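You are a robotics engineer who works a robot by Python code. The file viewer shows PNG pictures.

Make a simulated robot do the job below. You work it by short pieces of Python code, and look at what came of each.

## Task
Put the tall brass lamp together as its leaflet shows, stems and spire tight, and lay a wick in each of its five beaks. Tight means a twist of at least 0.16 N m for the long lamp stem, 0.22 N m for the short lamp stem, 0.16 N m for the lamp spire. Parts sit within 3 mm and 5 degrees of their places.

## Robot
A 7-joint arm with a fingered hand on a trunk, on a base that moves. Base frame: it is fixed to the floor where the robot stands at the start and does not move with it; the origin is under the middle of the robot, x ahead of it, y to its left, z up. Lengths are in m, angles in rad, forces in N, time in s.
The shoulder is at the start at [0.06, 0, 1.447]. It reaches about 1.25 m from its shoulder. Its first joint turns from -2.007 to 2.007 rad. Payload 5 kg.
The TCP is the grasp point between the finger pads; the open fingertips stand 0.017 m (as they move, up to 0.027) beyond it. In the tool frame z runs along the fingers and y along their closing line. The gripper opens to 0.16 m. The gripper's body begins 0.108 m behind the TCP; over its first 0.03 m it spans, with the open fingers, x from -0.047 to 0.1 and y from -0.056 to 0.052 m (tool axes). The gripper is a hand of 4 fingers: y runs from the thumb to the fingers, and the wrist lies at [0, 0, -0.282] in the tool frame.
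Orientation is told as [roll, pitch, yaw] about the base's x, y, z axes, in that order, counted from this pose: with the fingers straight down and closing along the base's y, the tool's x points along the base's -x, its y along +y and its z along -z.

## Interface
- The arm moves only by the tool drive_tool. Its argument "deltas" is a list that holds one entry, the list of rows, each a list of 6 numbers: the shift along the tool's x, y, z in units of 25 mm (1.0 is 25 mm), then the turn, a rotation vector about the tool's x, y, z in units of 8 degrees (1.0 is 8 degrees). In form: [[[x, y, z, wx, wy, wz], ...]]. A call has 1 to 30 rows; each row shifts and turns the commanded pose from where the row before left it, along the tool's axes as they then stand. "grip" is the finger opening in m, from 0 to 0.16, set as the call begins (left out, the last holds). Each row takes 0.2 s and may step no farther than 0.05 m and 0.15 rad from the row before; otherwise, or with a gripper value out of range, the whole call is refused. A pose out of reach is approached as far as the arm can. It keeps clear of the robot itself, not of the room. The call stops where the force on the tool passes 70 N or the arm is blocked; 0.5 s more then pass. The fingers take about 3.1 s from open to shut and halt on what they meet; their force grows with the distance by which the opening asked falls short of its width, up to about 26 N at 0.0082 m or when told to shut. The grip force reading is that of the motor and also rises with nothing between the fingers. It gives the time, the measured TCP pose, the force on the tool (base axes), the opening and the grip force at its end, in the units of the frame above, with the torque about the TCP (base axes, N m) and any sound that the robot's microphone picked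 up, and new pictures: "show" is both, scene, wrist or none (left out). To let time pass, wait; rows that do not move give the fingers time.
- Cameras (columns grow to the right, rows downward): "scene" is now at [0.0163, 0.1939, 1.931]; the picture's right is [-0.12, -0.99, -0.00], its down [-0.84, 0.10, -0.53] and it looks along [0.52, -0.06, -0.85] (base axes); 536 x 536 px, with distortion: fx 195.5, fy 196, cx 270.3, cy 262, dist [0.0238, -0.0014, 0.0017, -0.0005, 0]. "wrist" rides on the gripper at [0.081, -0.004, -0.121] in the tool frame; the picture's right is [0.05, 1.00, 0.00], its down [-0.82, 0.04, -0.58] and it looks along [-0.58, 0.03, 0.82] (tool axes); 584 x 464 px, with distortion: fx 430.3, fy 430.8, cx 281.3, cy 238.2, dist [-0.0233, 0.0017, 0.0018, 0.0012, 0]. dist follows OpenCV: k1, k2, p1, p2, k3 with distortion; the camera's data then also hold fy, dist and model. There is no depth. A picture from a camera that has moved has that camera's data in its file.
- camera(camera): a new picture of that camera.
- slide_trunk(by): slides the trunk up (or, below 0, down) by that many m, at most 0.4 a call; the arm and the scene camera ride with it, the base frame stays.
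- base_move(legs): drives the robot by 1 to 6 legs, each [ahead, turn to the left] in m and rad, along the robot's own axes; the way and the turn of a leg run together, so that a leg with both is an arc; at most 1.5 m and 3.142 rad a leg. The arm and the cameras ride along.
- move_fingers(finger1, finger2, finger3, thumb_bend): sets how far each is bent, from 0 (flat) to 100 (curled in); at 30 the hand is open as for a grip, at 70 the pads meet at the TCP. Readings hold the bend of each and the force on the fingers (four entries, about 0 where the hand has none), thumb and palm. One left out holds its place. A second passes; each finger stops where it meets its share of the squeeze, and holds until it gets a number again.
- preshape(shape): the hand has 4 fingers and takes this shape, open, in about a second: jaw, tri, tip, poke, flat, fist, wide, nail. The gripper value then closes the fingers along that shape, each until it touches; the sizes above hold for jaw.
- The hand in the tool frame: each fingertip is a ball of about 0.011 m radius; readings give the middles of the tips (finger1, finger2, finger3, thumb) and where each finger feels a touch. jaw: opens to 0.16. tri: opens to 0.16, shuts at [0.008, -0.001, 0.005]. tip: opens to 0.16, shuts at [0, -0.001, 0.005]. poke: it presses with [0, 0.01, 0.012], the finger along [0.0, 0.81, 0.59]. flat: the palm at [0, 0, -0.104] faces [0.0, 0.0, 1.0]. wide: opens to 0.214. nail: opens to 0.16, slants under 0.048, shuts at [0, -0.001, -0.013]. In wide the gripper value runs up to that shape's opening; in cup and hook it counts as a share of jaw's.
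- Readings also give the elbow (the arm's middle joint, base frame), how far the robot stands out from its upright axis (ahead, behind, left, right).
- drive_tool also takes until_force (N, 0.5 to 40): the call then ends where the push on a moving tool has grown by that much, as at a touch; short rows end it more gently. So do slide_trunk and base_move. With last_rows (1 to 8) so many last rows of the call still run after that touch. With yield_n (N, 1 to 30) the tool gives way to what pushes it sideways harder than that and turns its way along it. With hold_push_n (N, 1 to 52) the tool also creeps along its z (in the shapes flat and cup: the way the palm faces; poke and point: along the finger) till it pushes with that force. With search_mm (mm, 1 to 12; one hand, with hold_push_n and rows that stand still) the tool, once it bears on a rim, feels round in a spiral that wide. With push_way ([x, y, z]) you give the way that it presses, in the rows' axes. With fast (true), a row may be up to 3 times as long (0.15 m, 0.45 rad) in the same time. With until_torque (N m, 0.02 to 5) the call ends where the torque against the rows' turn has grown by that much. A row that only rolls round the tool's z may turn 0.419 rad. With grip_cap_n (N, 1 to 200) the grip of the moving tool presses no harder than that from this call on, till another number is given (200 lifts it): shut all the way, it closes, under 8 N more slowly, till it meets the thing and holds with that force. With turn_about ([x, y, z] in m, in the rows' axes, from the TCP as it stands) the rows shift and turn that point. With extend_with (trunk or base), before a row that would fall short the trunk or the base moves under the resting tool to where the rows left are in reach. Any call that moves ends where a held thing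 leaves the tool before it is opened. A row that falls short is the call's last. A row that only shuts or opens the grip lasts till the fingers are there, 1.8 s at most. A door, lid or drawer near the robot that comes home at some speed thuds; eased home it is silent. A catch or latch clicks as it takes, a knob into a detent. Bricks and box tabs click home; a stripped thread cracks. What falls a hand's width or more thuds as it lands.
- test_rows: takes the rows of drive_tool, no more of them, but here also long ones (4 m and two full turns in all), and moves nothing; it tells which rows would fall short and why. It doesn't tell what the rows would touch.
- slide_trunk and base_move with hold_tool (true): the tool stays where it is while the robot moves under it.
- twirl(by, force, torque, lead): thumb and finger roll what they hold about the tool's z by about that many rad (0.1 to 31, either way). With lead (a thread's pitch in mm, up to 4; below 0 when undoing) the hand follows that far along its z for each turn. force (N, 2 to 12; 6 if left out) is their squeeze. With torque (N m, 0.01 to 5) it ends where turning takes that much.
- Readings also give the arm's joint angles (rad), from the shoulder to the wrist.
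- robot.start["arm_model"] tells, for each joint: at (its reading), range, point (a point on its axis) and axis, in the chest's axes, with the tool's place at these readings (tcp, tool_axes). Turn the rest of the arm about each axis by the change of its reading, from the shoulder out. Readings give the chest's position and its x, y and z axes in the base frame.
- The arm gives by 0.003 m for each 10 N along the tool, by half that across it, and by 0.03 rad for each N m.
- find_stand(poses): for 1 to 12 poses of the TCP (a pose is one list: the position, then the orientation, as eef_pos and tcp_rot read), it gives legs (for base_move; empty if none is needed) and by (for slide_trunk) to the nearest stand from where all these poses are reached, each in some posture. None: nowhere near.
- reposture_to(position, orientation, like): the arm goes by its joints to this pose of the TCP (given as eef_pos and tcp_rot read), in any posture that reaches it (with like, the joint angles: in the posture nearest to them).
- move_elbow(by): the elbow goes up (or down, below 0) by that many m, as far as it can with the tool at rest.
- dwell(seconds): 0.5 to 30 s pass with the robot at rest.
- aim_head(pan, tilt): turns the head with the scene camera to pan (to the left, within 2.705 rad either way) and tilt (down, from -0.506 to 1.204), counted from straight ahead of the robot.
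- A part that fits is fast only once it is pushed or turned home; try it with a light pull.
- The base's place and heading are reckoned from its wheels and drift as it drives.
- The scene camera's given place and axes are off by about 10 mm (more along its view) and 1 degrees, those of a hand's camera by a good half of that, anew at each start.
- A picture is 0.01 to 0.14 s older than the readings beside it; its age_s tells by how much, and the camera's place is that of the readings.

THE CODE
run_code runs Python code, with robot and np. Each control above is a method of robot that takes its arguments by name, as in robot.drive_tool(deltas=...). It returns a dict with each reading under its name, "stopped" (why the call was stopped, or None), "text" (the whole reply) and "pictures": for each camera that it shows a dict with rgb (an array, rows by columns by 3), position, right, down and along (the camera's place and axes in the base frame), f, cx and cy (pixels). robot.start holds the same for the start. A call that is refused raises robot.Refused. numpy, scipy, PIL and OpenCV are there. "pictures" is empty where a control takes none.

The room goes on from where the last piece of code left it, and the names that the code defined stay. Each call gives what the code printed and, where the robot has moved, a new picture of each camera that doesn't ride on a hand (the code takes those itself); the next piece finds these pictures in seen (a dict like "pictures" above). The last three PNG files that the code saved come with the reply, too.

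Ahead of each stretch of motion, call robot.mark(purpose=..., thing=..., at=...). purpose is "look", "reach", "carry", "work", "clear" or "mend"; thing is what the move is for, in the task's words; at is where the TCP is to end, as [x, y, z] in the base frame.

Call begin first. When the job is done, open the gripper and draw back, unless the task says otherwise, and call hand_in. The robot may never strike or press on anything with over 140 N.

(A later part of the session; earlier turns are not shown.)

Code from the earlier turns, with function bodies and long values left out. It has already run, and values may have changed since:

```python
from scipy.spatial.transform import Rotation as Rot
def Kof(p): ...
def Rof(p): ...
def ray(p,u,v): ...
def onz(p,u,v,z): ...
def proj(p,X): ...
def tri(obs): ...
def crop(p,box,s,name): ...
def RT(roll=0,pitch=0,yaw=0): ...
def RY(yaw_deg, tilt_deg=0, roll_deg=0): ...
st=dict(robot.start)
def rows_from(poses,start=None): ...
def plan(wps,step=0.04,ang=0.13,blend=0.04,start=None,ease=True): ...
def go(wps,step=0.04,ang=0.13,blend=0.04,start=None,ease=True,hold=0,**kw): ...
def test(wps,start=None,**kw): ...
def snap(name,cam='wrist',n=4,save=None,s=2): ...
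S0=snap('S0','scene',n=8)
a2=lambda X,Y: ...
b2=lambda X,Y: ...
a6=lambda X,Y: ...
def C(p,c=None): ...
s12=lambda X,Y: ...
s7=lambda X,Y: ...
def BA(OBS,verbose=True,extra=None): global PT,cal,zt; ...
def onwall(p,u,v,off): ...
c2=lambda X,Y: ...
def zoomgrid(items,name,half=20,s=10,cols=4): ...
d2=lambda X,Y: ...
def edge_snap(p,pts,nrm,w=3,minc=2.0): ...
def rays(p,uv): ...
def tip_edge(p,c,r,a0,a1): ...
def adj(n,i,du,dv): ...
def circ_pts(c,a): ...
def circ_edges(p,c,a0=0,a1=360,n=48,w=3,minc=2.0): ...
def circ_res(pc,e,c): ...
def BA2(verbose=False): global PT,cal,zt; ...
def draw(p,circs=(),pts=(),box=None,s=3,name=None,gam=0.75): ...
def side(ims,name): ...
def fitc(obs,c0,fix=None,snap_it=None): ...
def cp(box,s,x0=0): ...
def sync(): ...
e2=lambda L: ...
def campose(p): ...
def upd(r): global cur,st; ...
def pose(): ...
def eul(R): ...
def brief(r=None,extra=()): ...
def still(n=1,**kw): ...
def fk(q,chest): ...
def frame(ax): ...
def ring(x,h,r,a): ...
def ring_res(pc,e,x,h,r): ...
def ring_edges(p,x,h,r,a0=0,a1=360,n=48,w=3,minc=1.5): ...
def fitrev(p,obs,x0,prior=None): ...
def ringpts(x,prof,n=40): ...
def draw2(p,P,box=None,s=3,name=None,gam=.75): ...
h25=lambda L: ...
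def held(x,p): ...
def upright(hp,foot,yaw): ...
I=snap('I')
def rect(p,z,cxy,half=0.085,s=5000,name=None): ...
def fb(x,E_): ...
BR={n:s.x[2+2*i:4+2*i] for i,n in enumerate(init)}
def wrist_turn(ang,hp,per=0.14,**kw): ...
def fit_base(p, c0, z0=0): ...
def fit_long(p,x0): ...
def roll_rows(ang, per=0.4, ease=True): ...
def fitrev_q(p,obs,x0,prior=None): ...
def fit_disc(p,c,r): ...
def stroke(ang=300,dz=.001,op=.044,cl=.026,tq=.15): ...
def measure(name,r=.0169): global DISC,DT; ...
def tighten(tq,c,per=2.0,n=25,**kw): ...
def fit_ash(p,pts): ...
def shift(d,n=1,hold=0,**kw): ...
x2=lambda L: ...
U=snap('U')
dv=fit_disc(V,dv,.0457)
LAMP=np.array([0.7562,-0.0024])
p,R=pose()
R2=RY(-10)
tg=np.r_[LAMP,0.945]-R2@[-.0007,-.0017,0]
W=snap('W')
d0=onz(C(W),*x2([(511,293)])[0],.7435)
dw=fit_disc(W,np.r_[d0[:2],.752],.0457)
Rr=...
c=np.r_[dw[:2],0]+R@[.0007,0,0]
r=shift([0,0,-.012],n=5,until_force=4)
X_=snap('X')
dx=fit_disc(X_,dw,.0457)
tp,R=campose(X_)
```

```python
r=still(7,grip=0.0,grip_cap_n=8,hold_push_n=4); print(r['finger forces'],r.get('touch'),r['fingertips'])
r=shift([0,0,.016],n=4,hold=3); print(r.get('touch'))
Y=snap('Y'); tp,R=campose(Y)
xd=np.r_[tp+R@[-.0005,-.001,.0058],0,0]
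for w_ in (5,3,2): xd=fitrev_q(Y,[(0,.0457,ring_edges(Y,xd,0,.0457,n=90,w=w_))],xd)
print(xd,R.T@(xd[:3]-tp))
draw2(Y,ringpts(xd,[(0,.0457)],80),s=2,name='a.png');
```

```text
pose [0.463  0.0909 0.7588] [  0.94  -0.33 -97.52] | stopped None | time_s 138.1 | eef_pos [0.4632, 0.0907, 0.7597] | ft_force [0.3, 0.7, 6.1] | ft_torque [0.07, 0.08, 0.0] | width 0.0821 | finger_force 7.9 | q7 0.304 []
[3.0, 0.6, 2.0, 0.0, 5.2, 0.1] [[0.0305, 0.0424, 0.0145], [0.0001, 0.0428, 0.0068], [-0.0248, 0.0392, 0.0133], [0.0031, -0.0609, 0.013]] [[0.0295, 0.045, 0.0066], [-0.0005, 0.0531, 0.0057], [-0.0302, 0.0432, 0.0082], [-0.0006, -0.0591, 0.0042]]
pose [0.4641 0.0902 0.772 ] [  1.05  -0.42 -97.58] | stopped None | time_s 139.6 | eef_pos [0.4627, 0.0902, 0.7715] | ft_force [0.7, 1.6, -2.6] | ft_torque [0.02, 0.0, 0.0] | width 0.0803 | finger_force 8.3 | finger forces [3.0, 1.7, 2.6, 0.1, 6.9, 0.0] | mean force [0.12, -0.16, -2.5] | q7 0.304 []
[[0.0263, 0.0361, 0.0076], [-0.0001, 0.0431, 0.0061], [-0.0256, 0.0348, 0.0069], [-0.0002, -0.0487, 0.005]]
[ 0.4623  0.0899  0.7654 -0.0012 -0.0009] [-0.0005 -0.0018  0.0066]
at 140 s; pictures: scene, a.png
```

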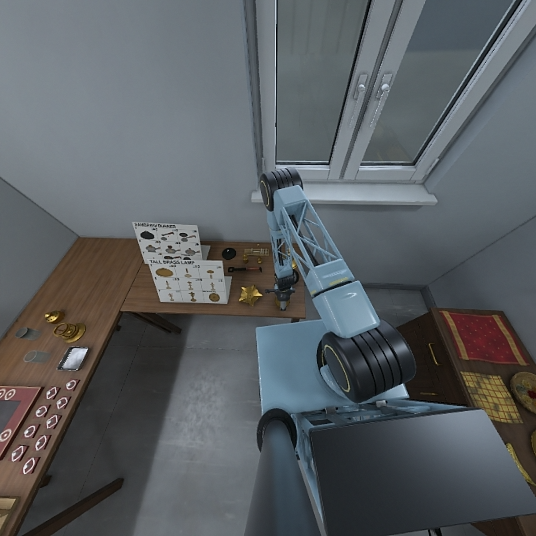

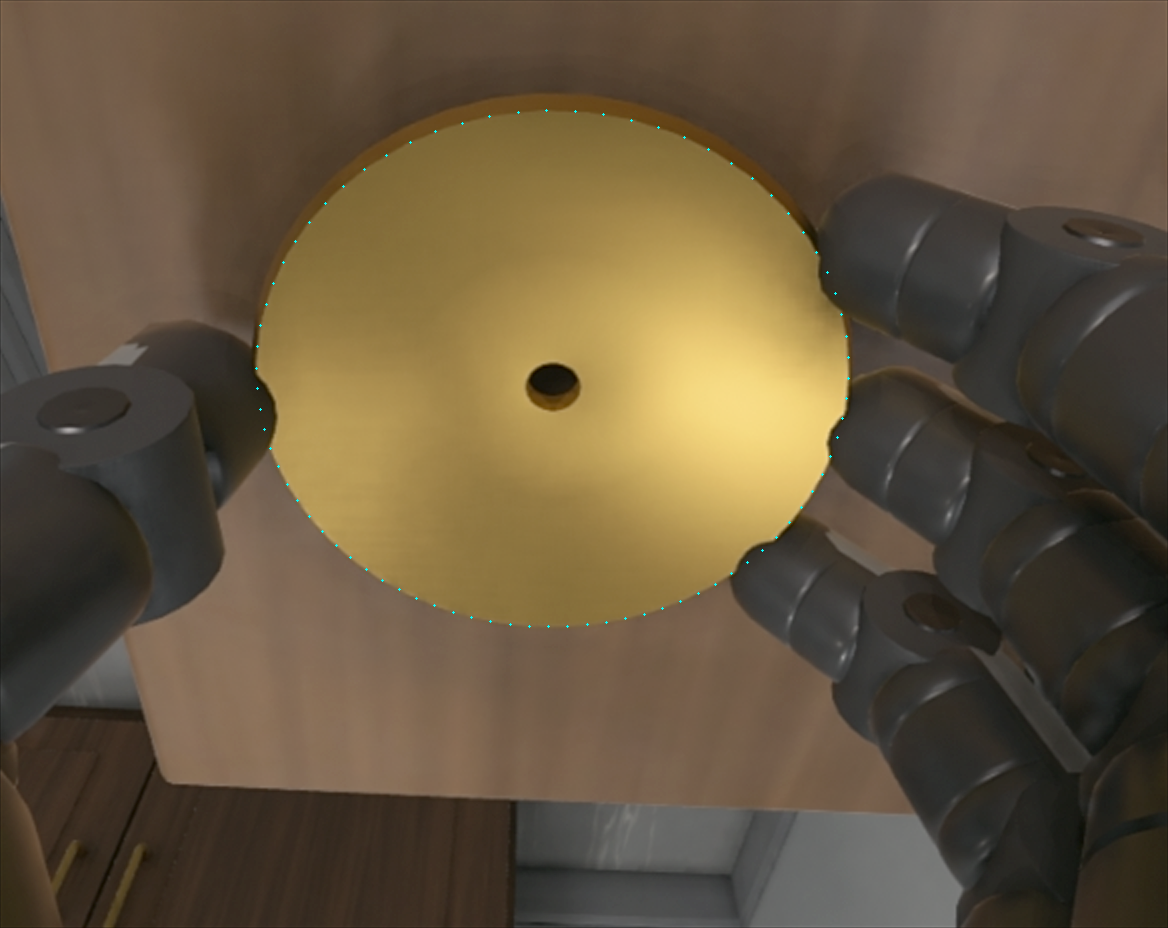

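```python
def fit_dish(p,x0):
    x=x0
    for w_ in (4,2.5,1.5): x=fitrev_q(p,[(0,.0457,ring_edges(p,x,0,.0457,n=90,w=w_))],x)
    tp,R=campose(p); print('dish',x,'in tool',R.T@(x[:3]-tp)); return x
r=shift([0,0,.008],n=4,hold=4,grip=0.0,grip_cap_n=11); print(r.get('touch'))
Y=snap('Y'); xd=fit_dish(Y,xd+[0,0,.008,0,0])
```

```text
pose [0.4644 0.09   0.7803] [  1.05  -0.4  -97.48] | stopped None | time_s 141.3 | eef_pos [0.4622, 0.0891, 0.7802] | ft_force [-0.9, 0.1, -2.2] | ft_torque [0.0, -0.02, 0.03] | width 0.0795 | finger_force 10.8 | finger forces [3.9, 2.9, 3.3, 0.1, 9.7, 0.1] | mean force [-0.06, 0.15, -2.37] | q7 0.302 []
[[0.0261, 0.0356, 0.0077], [0.0001, 0.0437, 0.008], [-0.0257, 0.0354, 0.0074], [0.0011, -0.0469, 0.006]]
dish [ 0.463   0.0897  0.7731  0.0053 -0.002 ] in tool [-0.0005 -0.0015  0.0071]
at 141 s; pictures: scene
```

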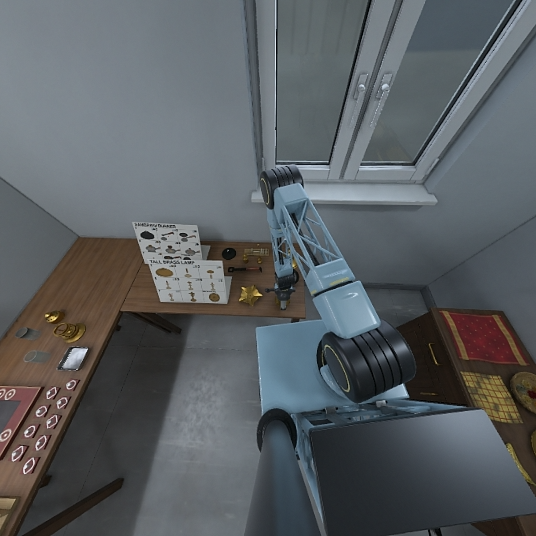

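```python
r=upd(robot.dwell(seconds=2)); brief(extra=('finger forces','touch'))
Y2=snap('Y2'); xd=fit_dish(Y2,xd)
side([draw(Y,box=(100,150,170,250),s=7),draw(Y2,box=(100,150,170,250),s=7)],'a.png')
```

```text
pose [0.4644 0.0901 0.7802] [  1.05  -0.39 -97.48] | stopped None | time_s 143.3 | eef_pos [0.4622, 0.0891, 0.7801] | ft_force [0.5, -0.2, -2.9] | ft_torque [0.0, 0.02, 0.0] | width 0.0795 | finger_force 10.6 | finger forces [3.9, 2.9, 3.3, 0.0, 9.8, 0.0] | touch [[0.0259, 0.0362, 0.008], [-0.0002, 0.0446, 0.0075], [-0.0259, 0.0358, 0.0082], [0.0009, -0.0468, 0.0057]] | q7 0.302 []
dish [ 0.463   0.0897  0.773   0.0052 -0.0019] in tool [-0.0005 -0.0015  0.0071]
at 143 s; pictures: scene, a.png
```

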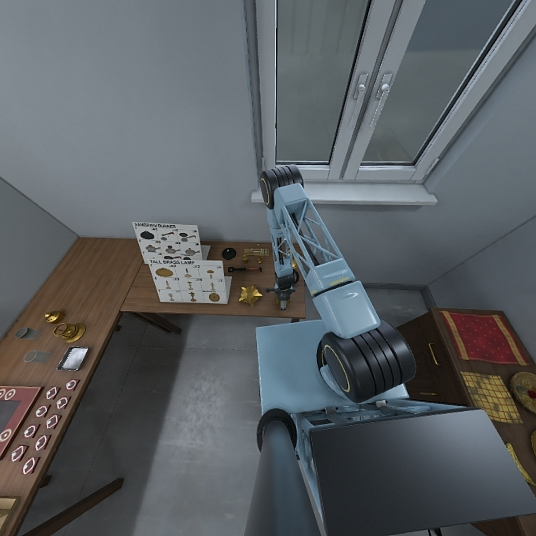

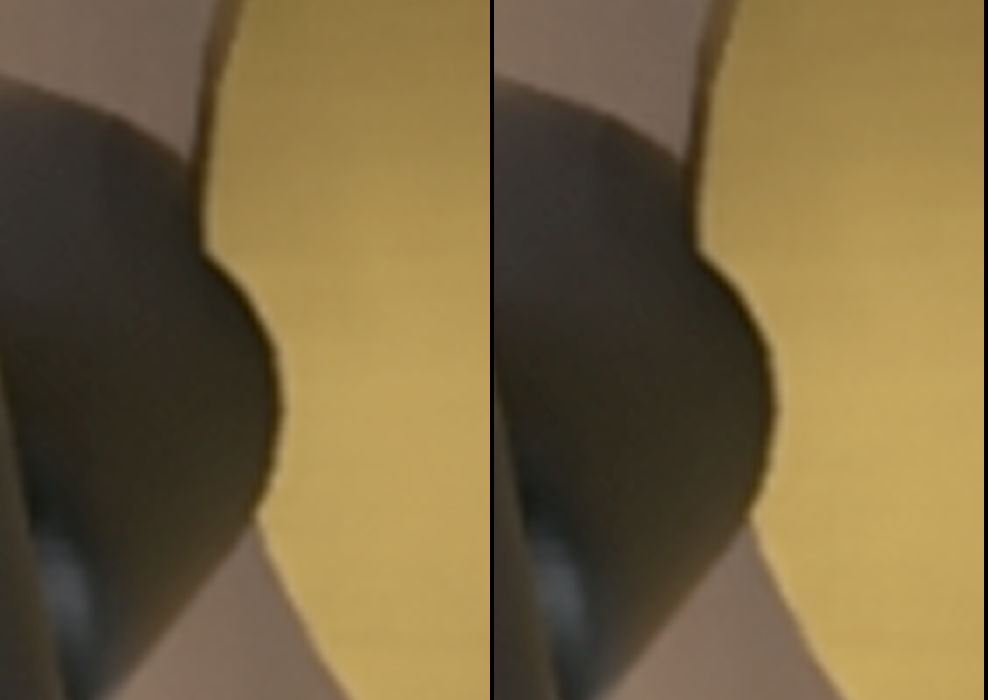

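```python
HD=held(xd,Y2)
robot.mark(purpose='carry',thing='drip dish',at=[LAMP[0],LAMP[1],0.912])
p,R=pose()
go([upright(HD,p+[.01,0,.06],-92),upright(HD,(0.62,0.045,0.945),-50),upright(HD,(LAMP[0],LAMP[1],0.938),-10)],step=.028,ang=.11,blend=.06)
W=snap('W'); tp,R=campose(W); a=R@HD[1]
xd=fit_dish(W,np.r_[tp+R@HD[0],a[:2]/a[2]]); print('base',fit_base(W,LAMP,-.002))
draw2(W,np.vstack([ringpts(xd,[(0,.0457)]),circ_pts([*LAMP,BR['rim'][0]-.002,BR['rim'][1]],np.linspace(0,6.28,80)),circ_pts([*LAMP,.9065,.003],np.linspace(0,6.28,20))]),s=2.5,name='a.png');
```

```text
pose [0.5679 0.0605 0.9144] [  1.29  -0.06 -65.28] | stopped stopped in row 9: the held thing left the tool; the commanded pose is now the measured one | time_s 145.5 | eef_pos [0.5676, 0.0642, 0.9171] | ft_force [0.0, -0.7, 0.1] | ft_torque [-0.1, 0.02, 0.02] | width 0.0505 | finger_force 0.1 | q7 -0.016 []
dish [0.5652 0.0626 0.9068 0.0004 0.0032] in tool [-0.0001 -0.002   0.0069]
base [ 0.7587 -0.0027 -0.0027]
at 147 s; pictures: scene, a.png
```

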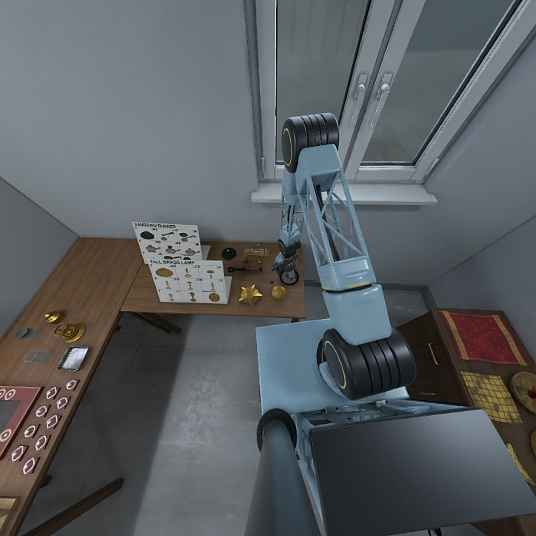

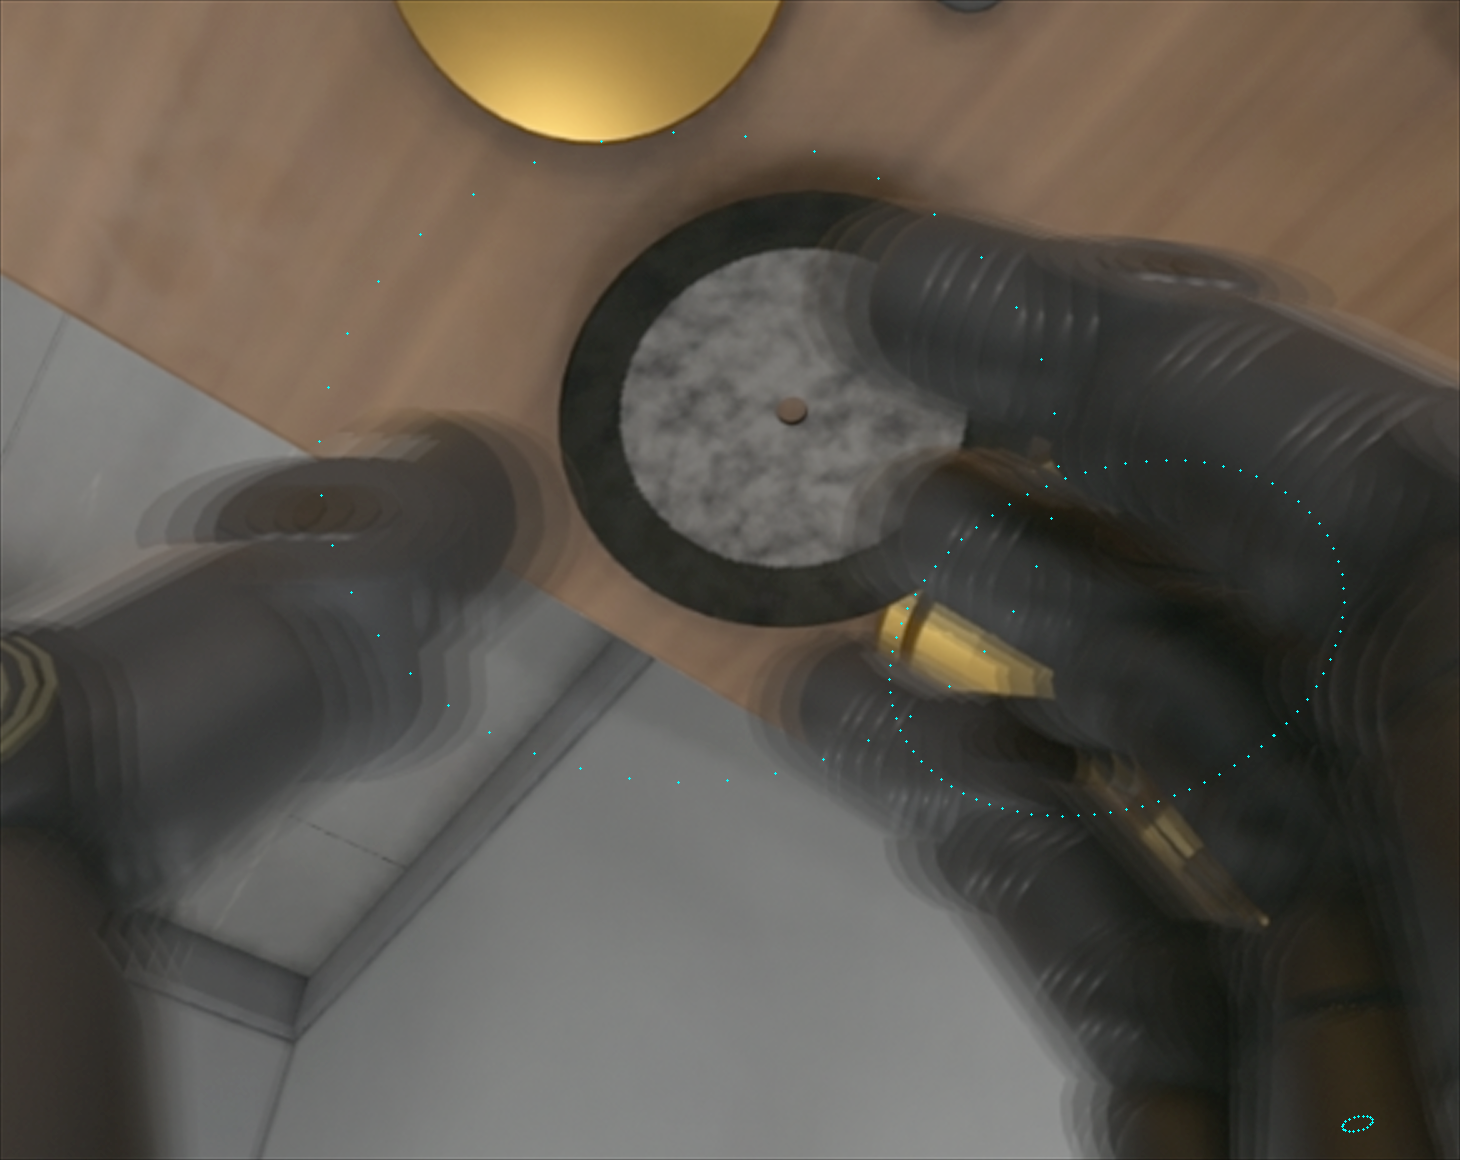

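```python
print(st['text'])
W=snap('W',save='a.png')
S3=snap('S3','scene',n=8); side([draw(S0,box=(235,255,310,320),s=11),draw(S3,box=(235,255,310,320),s=11)],'b.png')
c,e=fitc([(W,h25([(398,2),(450,75),(520,125),(600,143),(690,115),(750,60),(780,2)]))],[.5,.1,.752,.0457],{3:.0457}); print(c,e)
c,e=fitc([(W,circ_edges(W,c,n=120,w=2))],c,{3:.0457}); print(c,e)
print(onz(C(W),*h25([(791,410)])[0],.742),PT['ashhole'])
```

```text
time_s: 145.5
eef_pos: [0.5676, 0.0642, 0.9171]
tcp_rot: [0.021, -0.002, -1.137]
ft_force: [0.0, -0.7, 0.1]
ft_torque: [-0.1, 0.02, 0.02]
width: 0.0505
finger_force: 0.1
shape: jaw
bend: [60.0, 55.0, 60.0, 56.0]
finger forces: [0.0, 0.0, 0.1, 0.0, 0.0, 0.0]
fingertips: [[0.0298, 0.0313, 0.0064], [0.0, 0.0395, 0.007], [-0.0309, 0.0298, 0.0065], [-0.0002, -0.0409, 0.004]]
joint angles: [-0.113, 1.042, 0.007, 2.08, -0.298, -0.002, -0.016]
elbow: [0.5109, 0.0515, 1.656]
joints allow a turn about the tool's z of: [6.109, -5.411]
trunk travel left (down, up): [-0.798, 0.192]
robot x, y, heading: [-0.0014, 0.0033, -0.001]
stands out: [0.654, 0.31, 0.35, 0.35]
chest position: [-0.0002, 0.0023, 1.4427]
chest axes: [[1.0, 0.0, 0.0], [0.0, 1.0, -0.0015], [0.0, 0.0015, 1.0]]
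head pan, tilt: [-0.119, 1.014]
stopped in row 9: the held thing left the tool; the commanded pose is now the measured one
[0.5193 0.1035 0.7496 0.0457] 0.15945873024416385
[0.5189 0.1033 0.7494 0.0457] 0.05520970861399451
[0.6205 0.0215 0.742 ] [0.6231 0.0207 0.7418]
at 147 s; pictures: a.png, b.png
```

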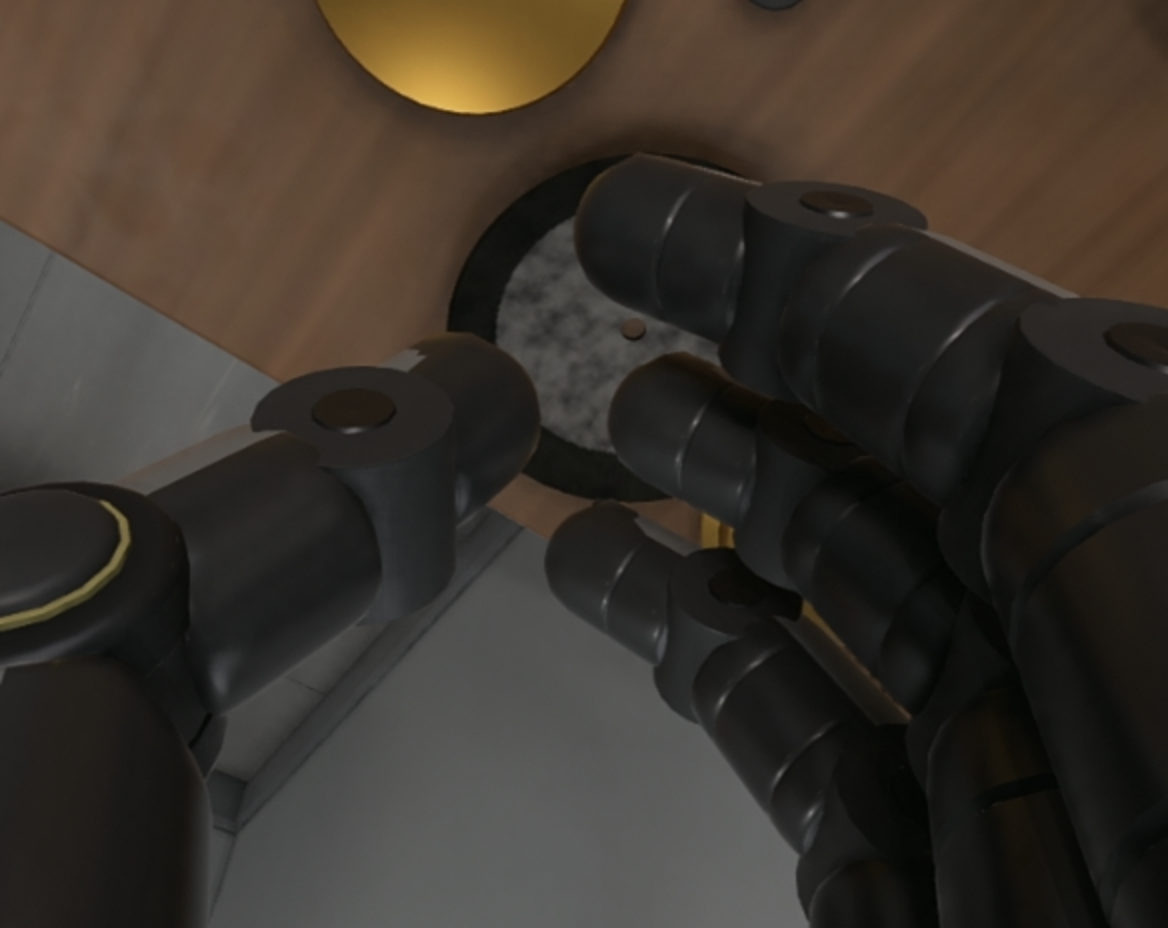

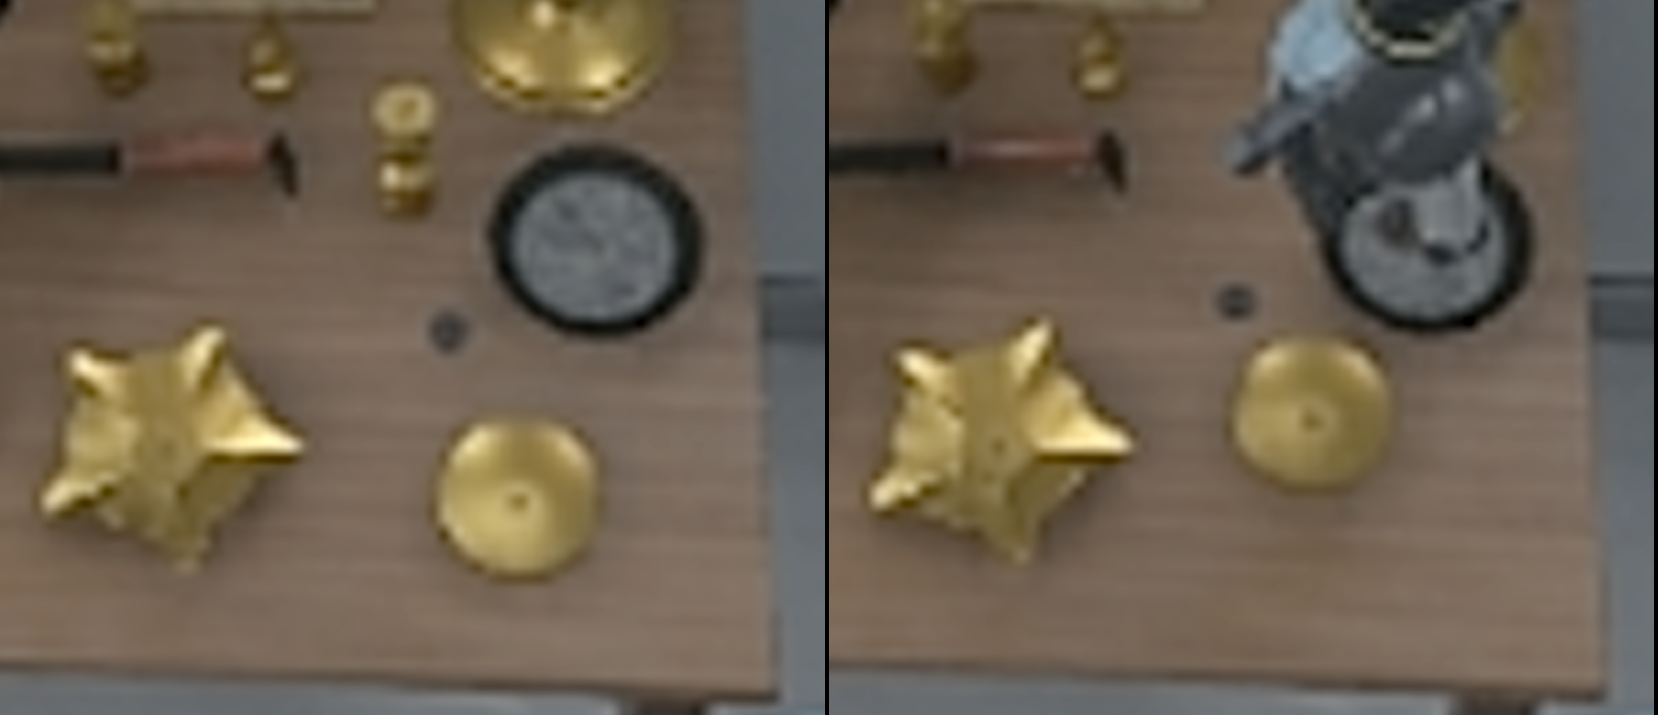

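```python
robot.mark(purpose='mend',thing='drip dish',at=[0.519,0.103,0.757])
def RYr(yaw,roll):  # roll>0 lowers the thumb side
    return RY(yaw)@Rot.from_euler('x',-roll,degrees=True).as_matrix()
print((RYr(-15,1.3)@[0,-.05,0])[2])
go([((0.519,0.103,0.805),RYr(-15,1.3))],grip=0.104,step=.03,hold=2)
W=snap('W'); d0=fit_disc(W,np.r_[c[:2],.752],.0457); print(d0)
draw(W,[[*d0,.0457]],[PT['coal']],s=2,name='a.png');
```

```text
-0.0011343666786390678
pose [0.518  0.108  0.8065] [  1.21   0.29 -15.01] | stopped None | time_s 149.4 | eef_pos [0.5173, 0.1081, 0.8058] | ft_force [0.1, -0.6, 0.3] | ft_torque [0.01, -0.01, 0.03] | width 0.1032 | finger_force 0.1 | q7 -0.391 []
[0.5214 0.1043 0.7519]
at 149 s; pictures: scene, a.png
```

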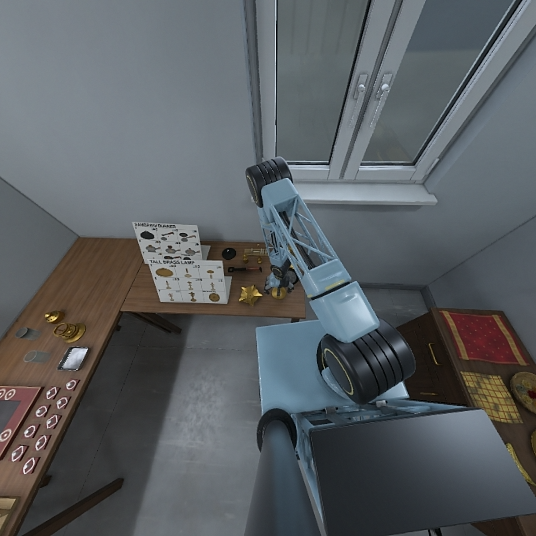

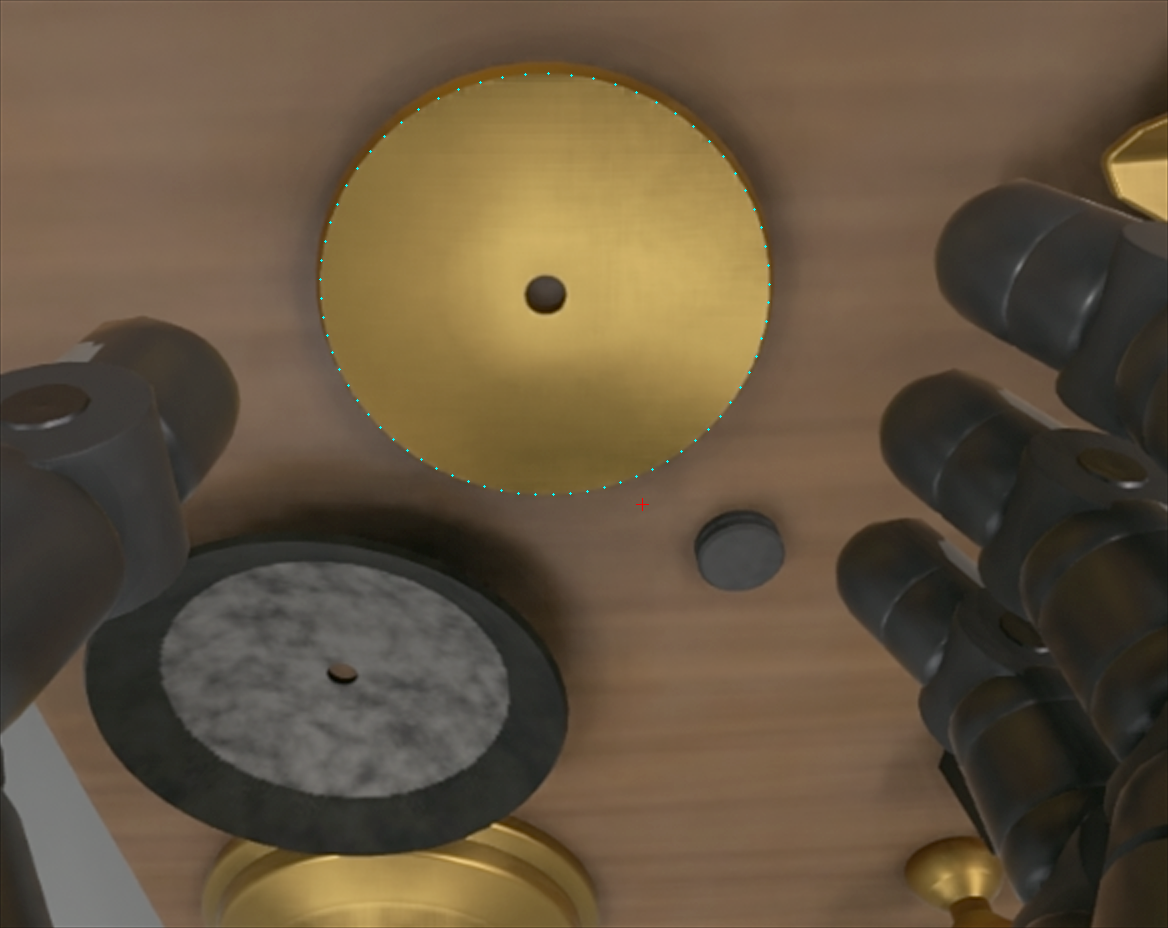

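```python
print('coal now',onz(C(W),*x2([(741,556)])[0],.747),'was',PT['coal'])
cur=campose(W); Rr=RYr(-15,1.3); c=np.r_[d0[:2],0]+RY(-15)@[.0007,0,0]
go([((c[0],c[1],0.768),Rr)],step=.015,ease=False,grip=0.098)
r=shift([0,0,-.014],n=5,until_force=3)
X_=snap('X'); dx=fit_disc(X_,d0,.0457); tp,R=campose(X_); print(dx,R.T@(dx-tp))
r=still(5,grip=0.0,grip_cap_n=3); print(r['finger forces'],r.get('touch'))
r=still(6,hold_push_n=18); print(r['finger forces'],r.get('touch'),r['fingertips'])
X_=snap('X'); dx=fit_disc(X_,d0,.0457); tp,R=campose(X_); print(dx,R.T@(dx-tp))
draw(X_,[[*dx,.0457]],s=2,name='a.png');
```

```text
coal now [0.5991 0.1387 0.747 ] was [0.5803 0.1164 0.7434]
pose [0.5192 0.1042 0.7676] [  1.35  -0.23 -14.63] | stopped None | time_s 150.5 | eef_pos [0.5184, 0.1027, 0.7673] | ft_force [0.7, 0.0, -0.5] | ft_torque [0.01, -0.02, 0.03] | width 0.0975 | finger_force 0.1 | q7 -0.396 []
pose [0.5206 0.1026 0.7586] [  1.15  -0.21 -14.57] | stopped stopped in row 5: the force on the tool changed by as much as was asked; the commanded pose now lies on the row's line, as far along as the tool got | time_s 152.0 | eef_pos [0.5196, 0.1033, 0.7592] | ft_force [-0.1, 0.3, 1.1] | ft_torque [-0.07, 0.0, 0.0] | width 0.0974 | finger_force 0.0 | finger forces [0.1, 0.0, 0.0, 0.0, 0.9, 0.1] | mean force None | q7 -0.396 []
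[0.521  0.1039 0.752 ] [0.     0.0012 0.0066]
pose [0.5207 0.1027 0.7588] [  1.23  -0.21 -14.55] | stopped None | time_s 153.9 | eef_pos [0.5196, 0.1034, 0.7594] | ft_force [-0.1, -0.8, 1.2] | ft_torque [-0.03, 0.05, 0.02] | width 0.0833 | finger_force 3.1 | q7 -0.396 []
[1.0, 0.2, 0.7, 0.0, 2.4, 0.0] [[0.0248, 0.04, 0.0082], None, [-0.0272, 0.0376, 0.0079], [0.0032, -0.0493, 0.0083]]
pose [0.5221 0.1041 0.7577] [  0.86  -0.1  -14.61] | stopped None | time_s 155.3 | eef_pos [0.5205, 0.1032, 0.7571] | ft_force [-0.9, 0.3, 17.5] | ft_torque [-0.22, 0.19, 0.0] | width 0.0825 | finger_force 2.6 | q7 -0.394 []
[5.7, 0.2, 3.6, 0.0, 11.5, 0.0] [[0.0306, 0.0463, 0.0155], None, [-0.0293, 0.0453, 0.0162], [0.0018, -0.06, 0.0152]] [[0.0297, 0.0473, 0.0056], [0.0004, 0.0563, 0.0064], [-0.0303, 0.0455, 0.0055], [0.0001, -0.0562, 0.0042]]
[0.5222 0.1048 0.7517] [0.0001 0.0006 0.006 ]
at 155 s; pictures: scene, a.png
```

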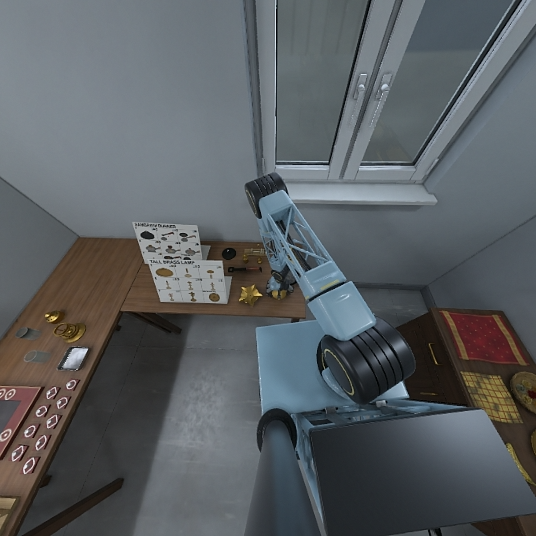

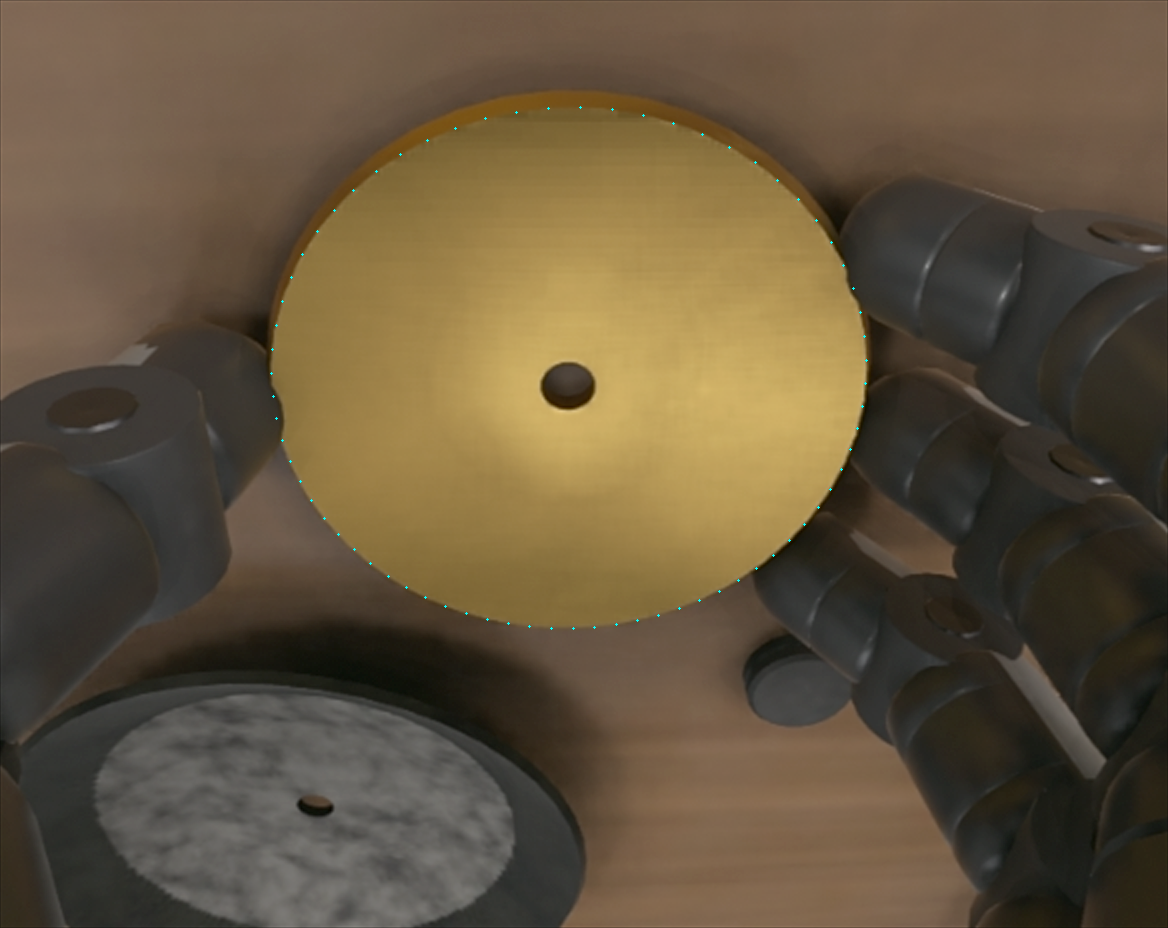

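```python
r=still(7,grip=0.0,grip_cap_n=20,hold_push_n=20); print(r['finger forces'],r.get('touch'),r['fingertips'])
X_=snap('X'); xd=fit_dish(X_,np.r_[dx,0,0])
r=shift([0,0,.018],n=5,hold=2); print(r.get('touch'),r['fingertips'])
Y=snap('Y'); tp,R=campose(Y); xd=fit_dish(Y,np.r_[tp+R@[0,0,.006],0,0]); print(held(xd,Y))
draw2(Y,ringpts(xd,[(0,.0457)],80),s=2,name='a.png');
```

```text
pose [0.5221 0.1037 0.7575] [  0.88  -0.13 -14.61] | stopped None | time_s 156.9 | eef_pos [0.5206, 0.1029, 0.7569] | ft_force [-1.0, -1.1, 20.5] | ft_torque [-0.23, 0.14, 0.02] | width 0.08 | finger_force 20.1 | q7 -0.396 []
[8.1, 7.8, 7.7, 0.0, 25.0, 0.0] [[0.0276, 0.0412, 0.0102], [0.0009, 0.0524, 0.0138], [-0.0275, 0.0386, 0.0107], [0.0021, -0.0532, 0.0095]] [[0.0303, 0.0461, 0.0054], [0.0002, 0.0545, 0.0065], [-0.0298, 0.0446, 0.0061], [0.0001, -0.0554, 0.0041]]
dish [0.5222 0.1045 0.7517 0.004  0.0033] in tool [0.0002 0.0006 0.0058]
pose [0.5205 0.1043 0.769 ] [  1.21  -0.28 -14.55] | stopped stopped in row 7: the held thing left the tool; the commanded pose is now the measured one | time_s 158.6 | eef_pos [0.5208, 0.1049, 0.769] | ft_force [0.2, 0.4, 1.2] | ft_torque [-0.09, 0.04, -0.02] | width 0.0298 | finger_force 19.7 | finger forces [1.2, 0.0, 1.3, 0.0, 3.0, 0.0] | mean force [-0.61, 0.49, -0.73] | q7 -0.398 []
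[[0.028, 0.0104, -0.0026], None, [-0.028, 0.009, -0.0025], [0.0003, -0.0175, 0.0143]] [[0.0309, 0.0166, 0.0033], [-0.0001, 0.0248, 0.0042], [-0.0307, 0.0165, 0.0025], [0.0006, -0.0169, -0.0007]]
dish [ 0.5202  0.1039  0.764  -0.0089 -0.0111] in tool [ 0.0002 -0.0006  0.005 ]
(array([ 0.0002, -0.0006,  0.005 ]), array([ 0.0009,  0.0081, -1.    ]))
at 159 s; pictures: scene, a.png
```

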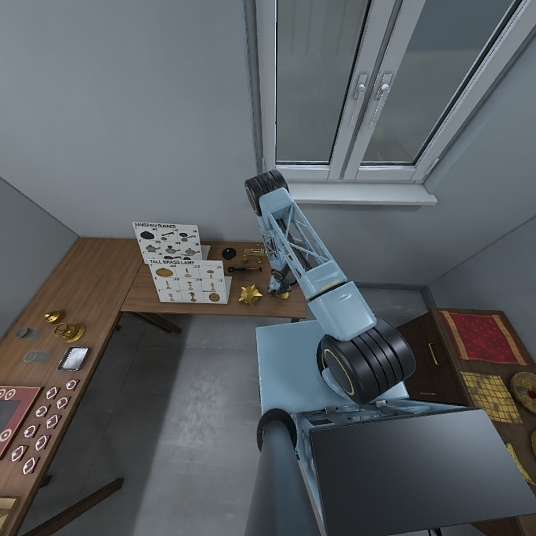

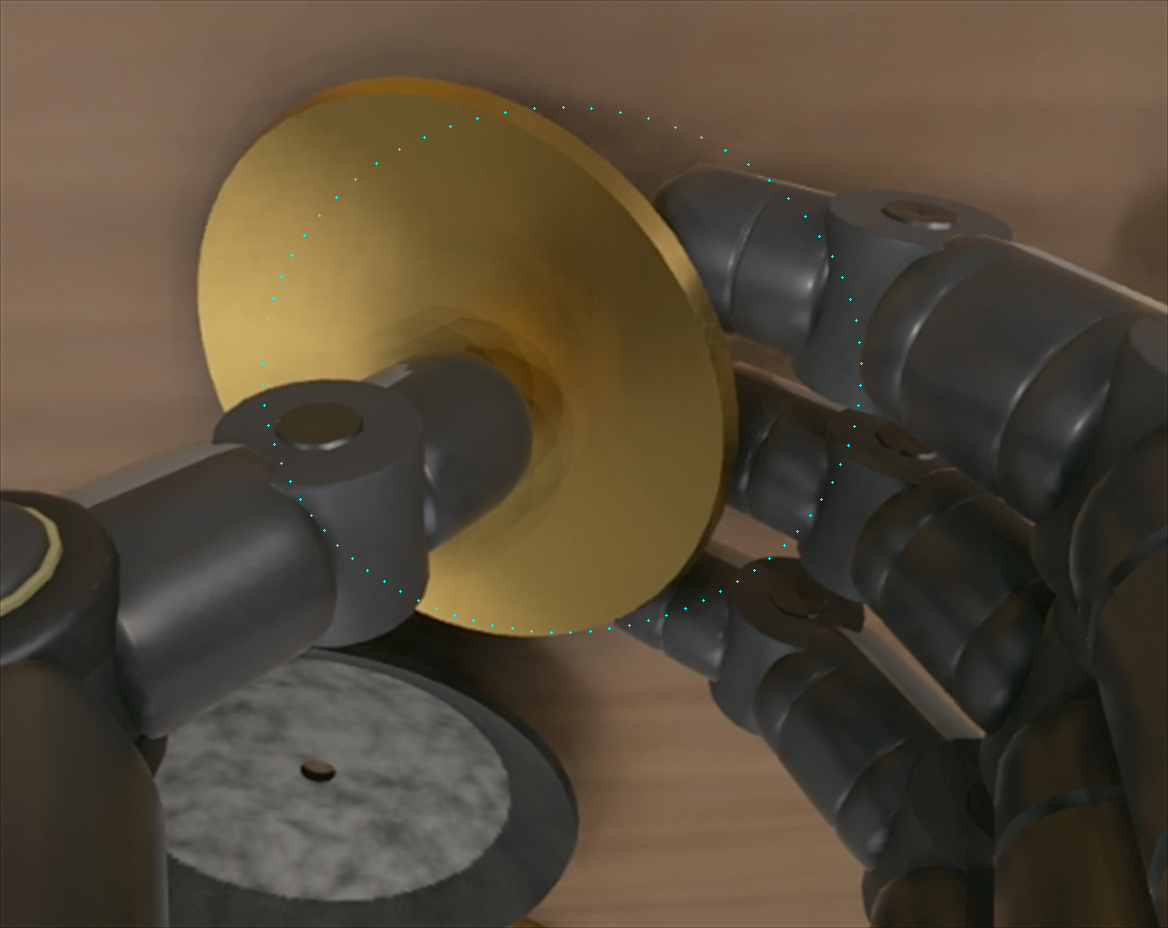

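```python
print(st['text'])
Y=snap('Y',save='a.png')
for u,v in x2([(215,735),(1000,757)]): print('right edge',onz(C(U),u,v,.7405))
for u,v in x2([(0,15),(200,715)]): print('front edge',onz(C(U),u,v,.7405))
for u,v in h25([(88,2),(215,550)]): print('right edge',onz(C(I),u,v,.7405))
crop(U,(60,320,200,400),8,'b.png')
```

```text
time_s: 158.6
eef_pos: [0.5208, 0.1049, 0.769]
tcp_rot: [0.021, -0.005, -0.255]
ft_force: [0.2, 0.4, 1.2]
mean force: [-0.61, 0.49, -0.73]
ft_torque: [-0.09, 0.04, -0.02]
width: 0.0298
finger_force: 19.7
shape: jaw
bend: [68.0, 63.0, 68.0, 64.0]
finger forces: [1.2, 0.0, 1.3, 0.0, 3.0, 0.0]
fingertips: [[0.0309, 0.0166, 0.0033], [-0.0001, 0.0248, 0.0042], [-0.0307, 0.0165, 0.0025], [0.0006, -0.0169, -0.0007]]
touch: [[0.028, 0.0104, -0.0026], -, [-0.028, 0.009, -0.0025], [0.0003, -0.0175, 0.0143]]
joint angles: [-0.328, 1.353, -0.112, 1.95, -0.623, -0.213, -0.398]
elbow: [0.5344, 0.1587, 1.5069]
joints allow a turn about the tool's z of: [5.934, -3.316]
trunk travel left (down, up): [-0.797, 0.193]
robot x, y, heading: [-0.0014, 0.0033, -0.001]
stands out: [0.622, 0.31, 0.35, 0.35]
chest position: [0.0007, 0.0014, 1.4427]
chest axes: [[1.0, 0.0, 0.0], [0.0, 1.0, -0.0001], [0.0, 0.0001, 1.0]]
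head pan, tilt: [-0.12, 1.014]
stopped in row 7: the held thing left the tool; the commanded pose is now the measured one
right edge [ 0.3506 -0.0299  0.7405]
right edge [ 0.5757 -0.0645  0.7405]
front edge [0.3783 0.1524 0.7405]
front edge [ 0.3494 -0.0211  0.7405]
right edge [ 0.7381 -0.098   0.7405]
right edge [ 0.8738 -0.1216  0.7405]
at 159 s; pictures: a.png, b.png
```

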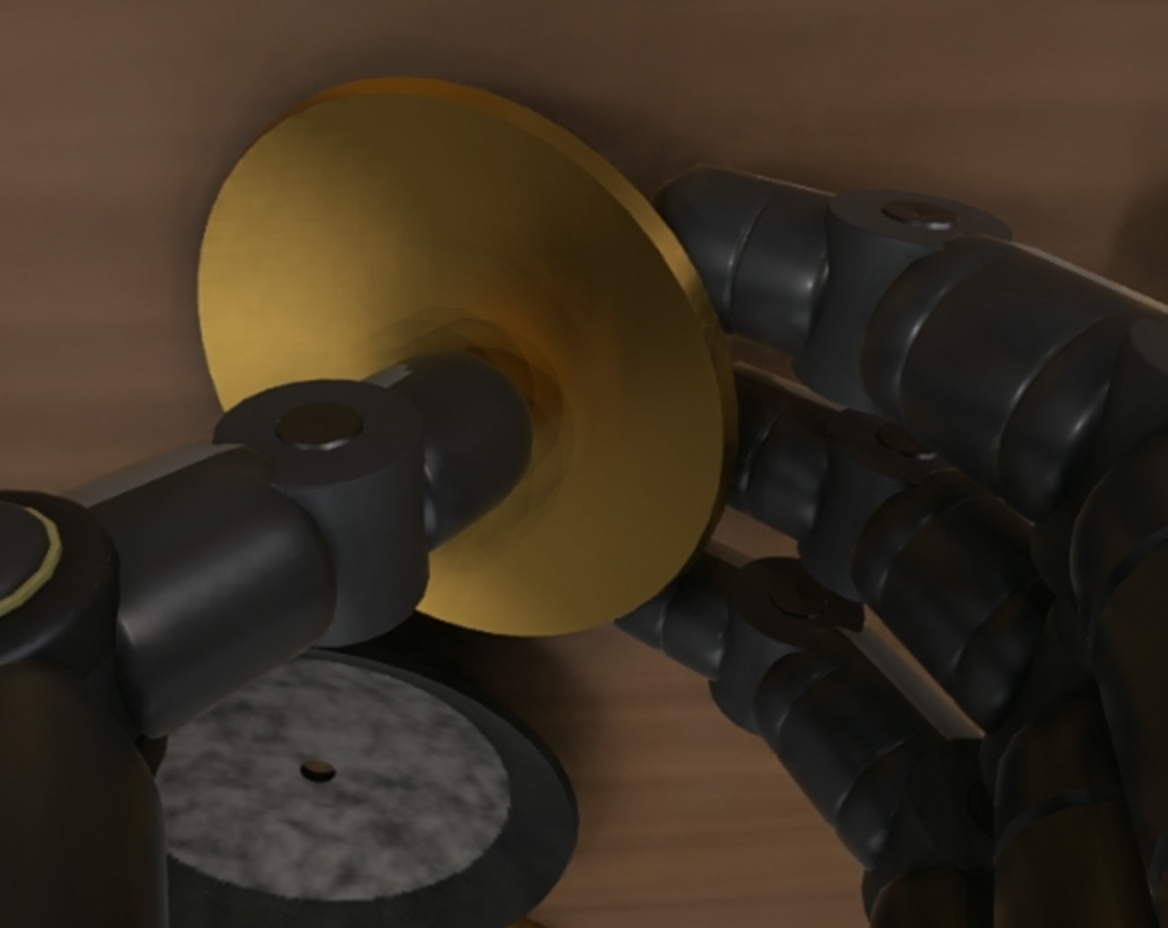

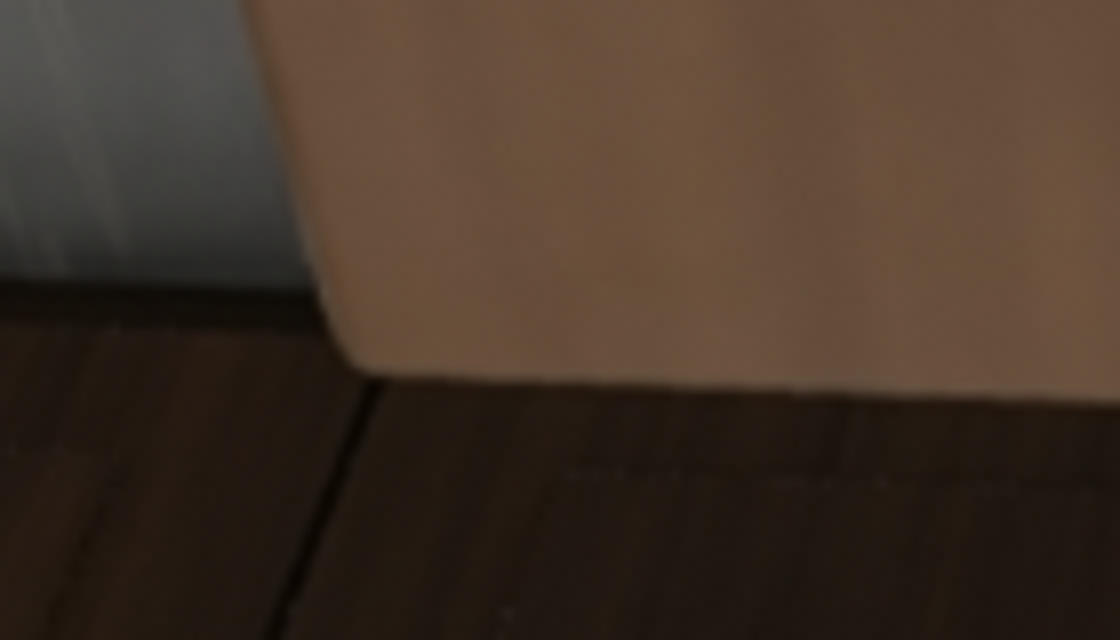

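```python
robot.mark(purpose='mend',thing='drip dish',at=[0.482,-0.014,0.759])
R=cur[1]; rows=[[0.]*6]*2+[(R.T@np.array([0,0,.002])/.025).tolist()+[0.,0.,0.]]*3+[[0.]*6]*3
r=upd(robot.drive_tool(deltas=[rows],grip=0.112)); brief()
W=snap('W'); draw(W,s=2,name='a.png');
```

```text
pose [0.5211 0.1039 0.7747] [  1.24  -0.24 -14.54] | stopped None | time_s 161.3 | eef_pos [0.5208, 0.1038, 0.7735] | ft_force [0.4, -0.1, -0.1] | ft_torque [0.03, 0.02, 0.01] | width 0.1127 | finger_force 0.0 | q7 -0.398 []
at 161 s; pictures: scene, a.png
```

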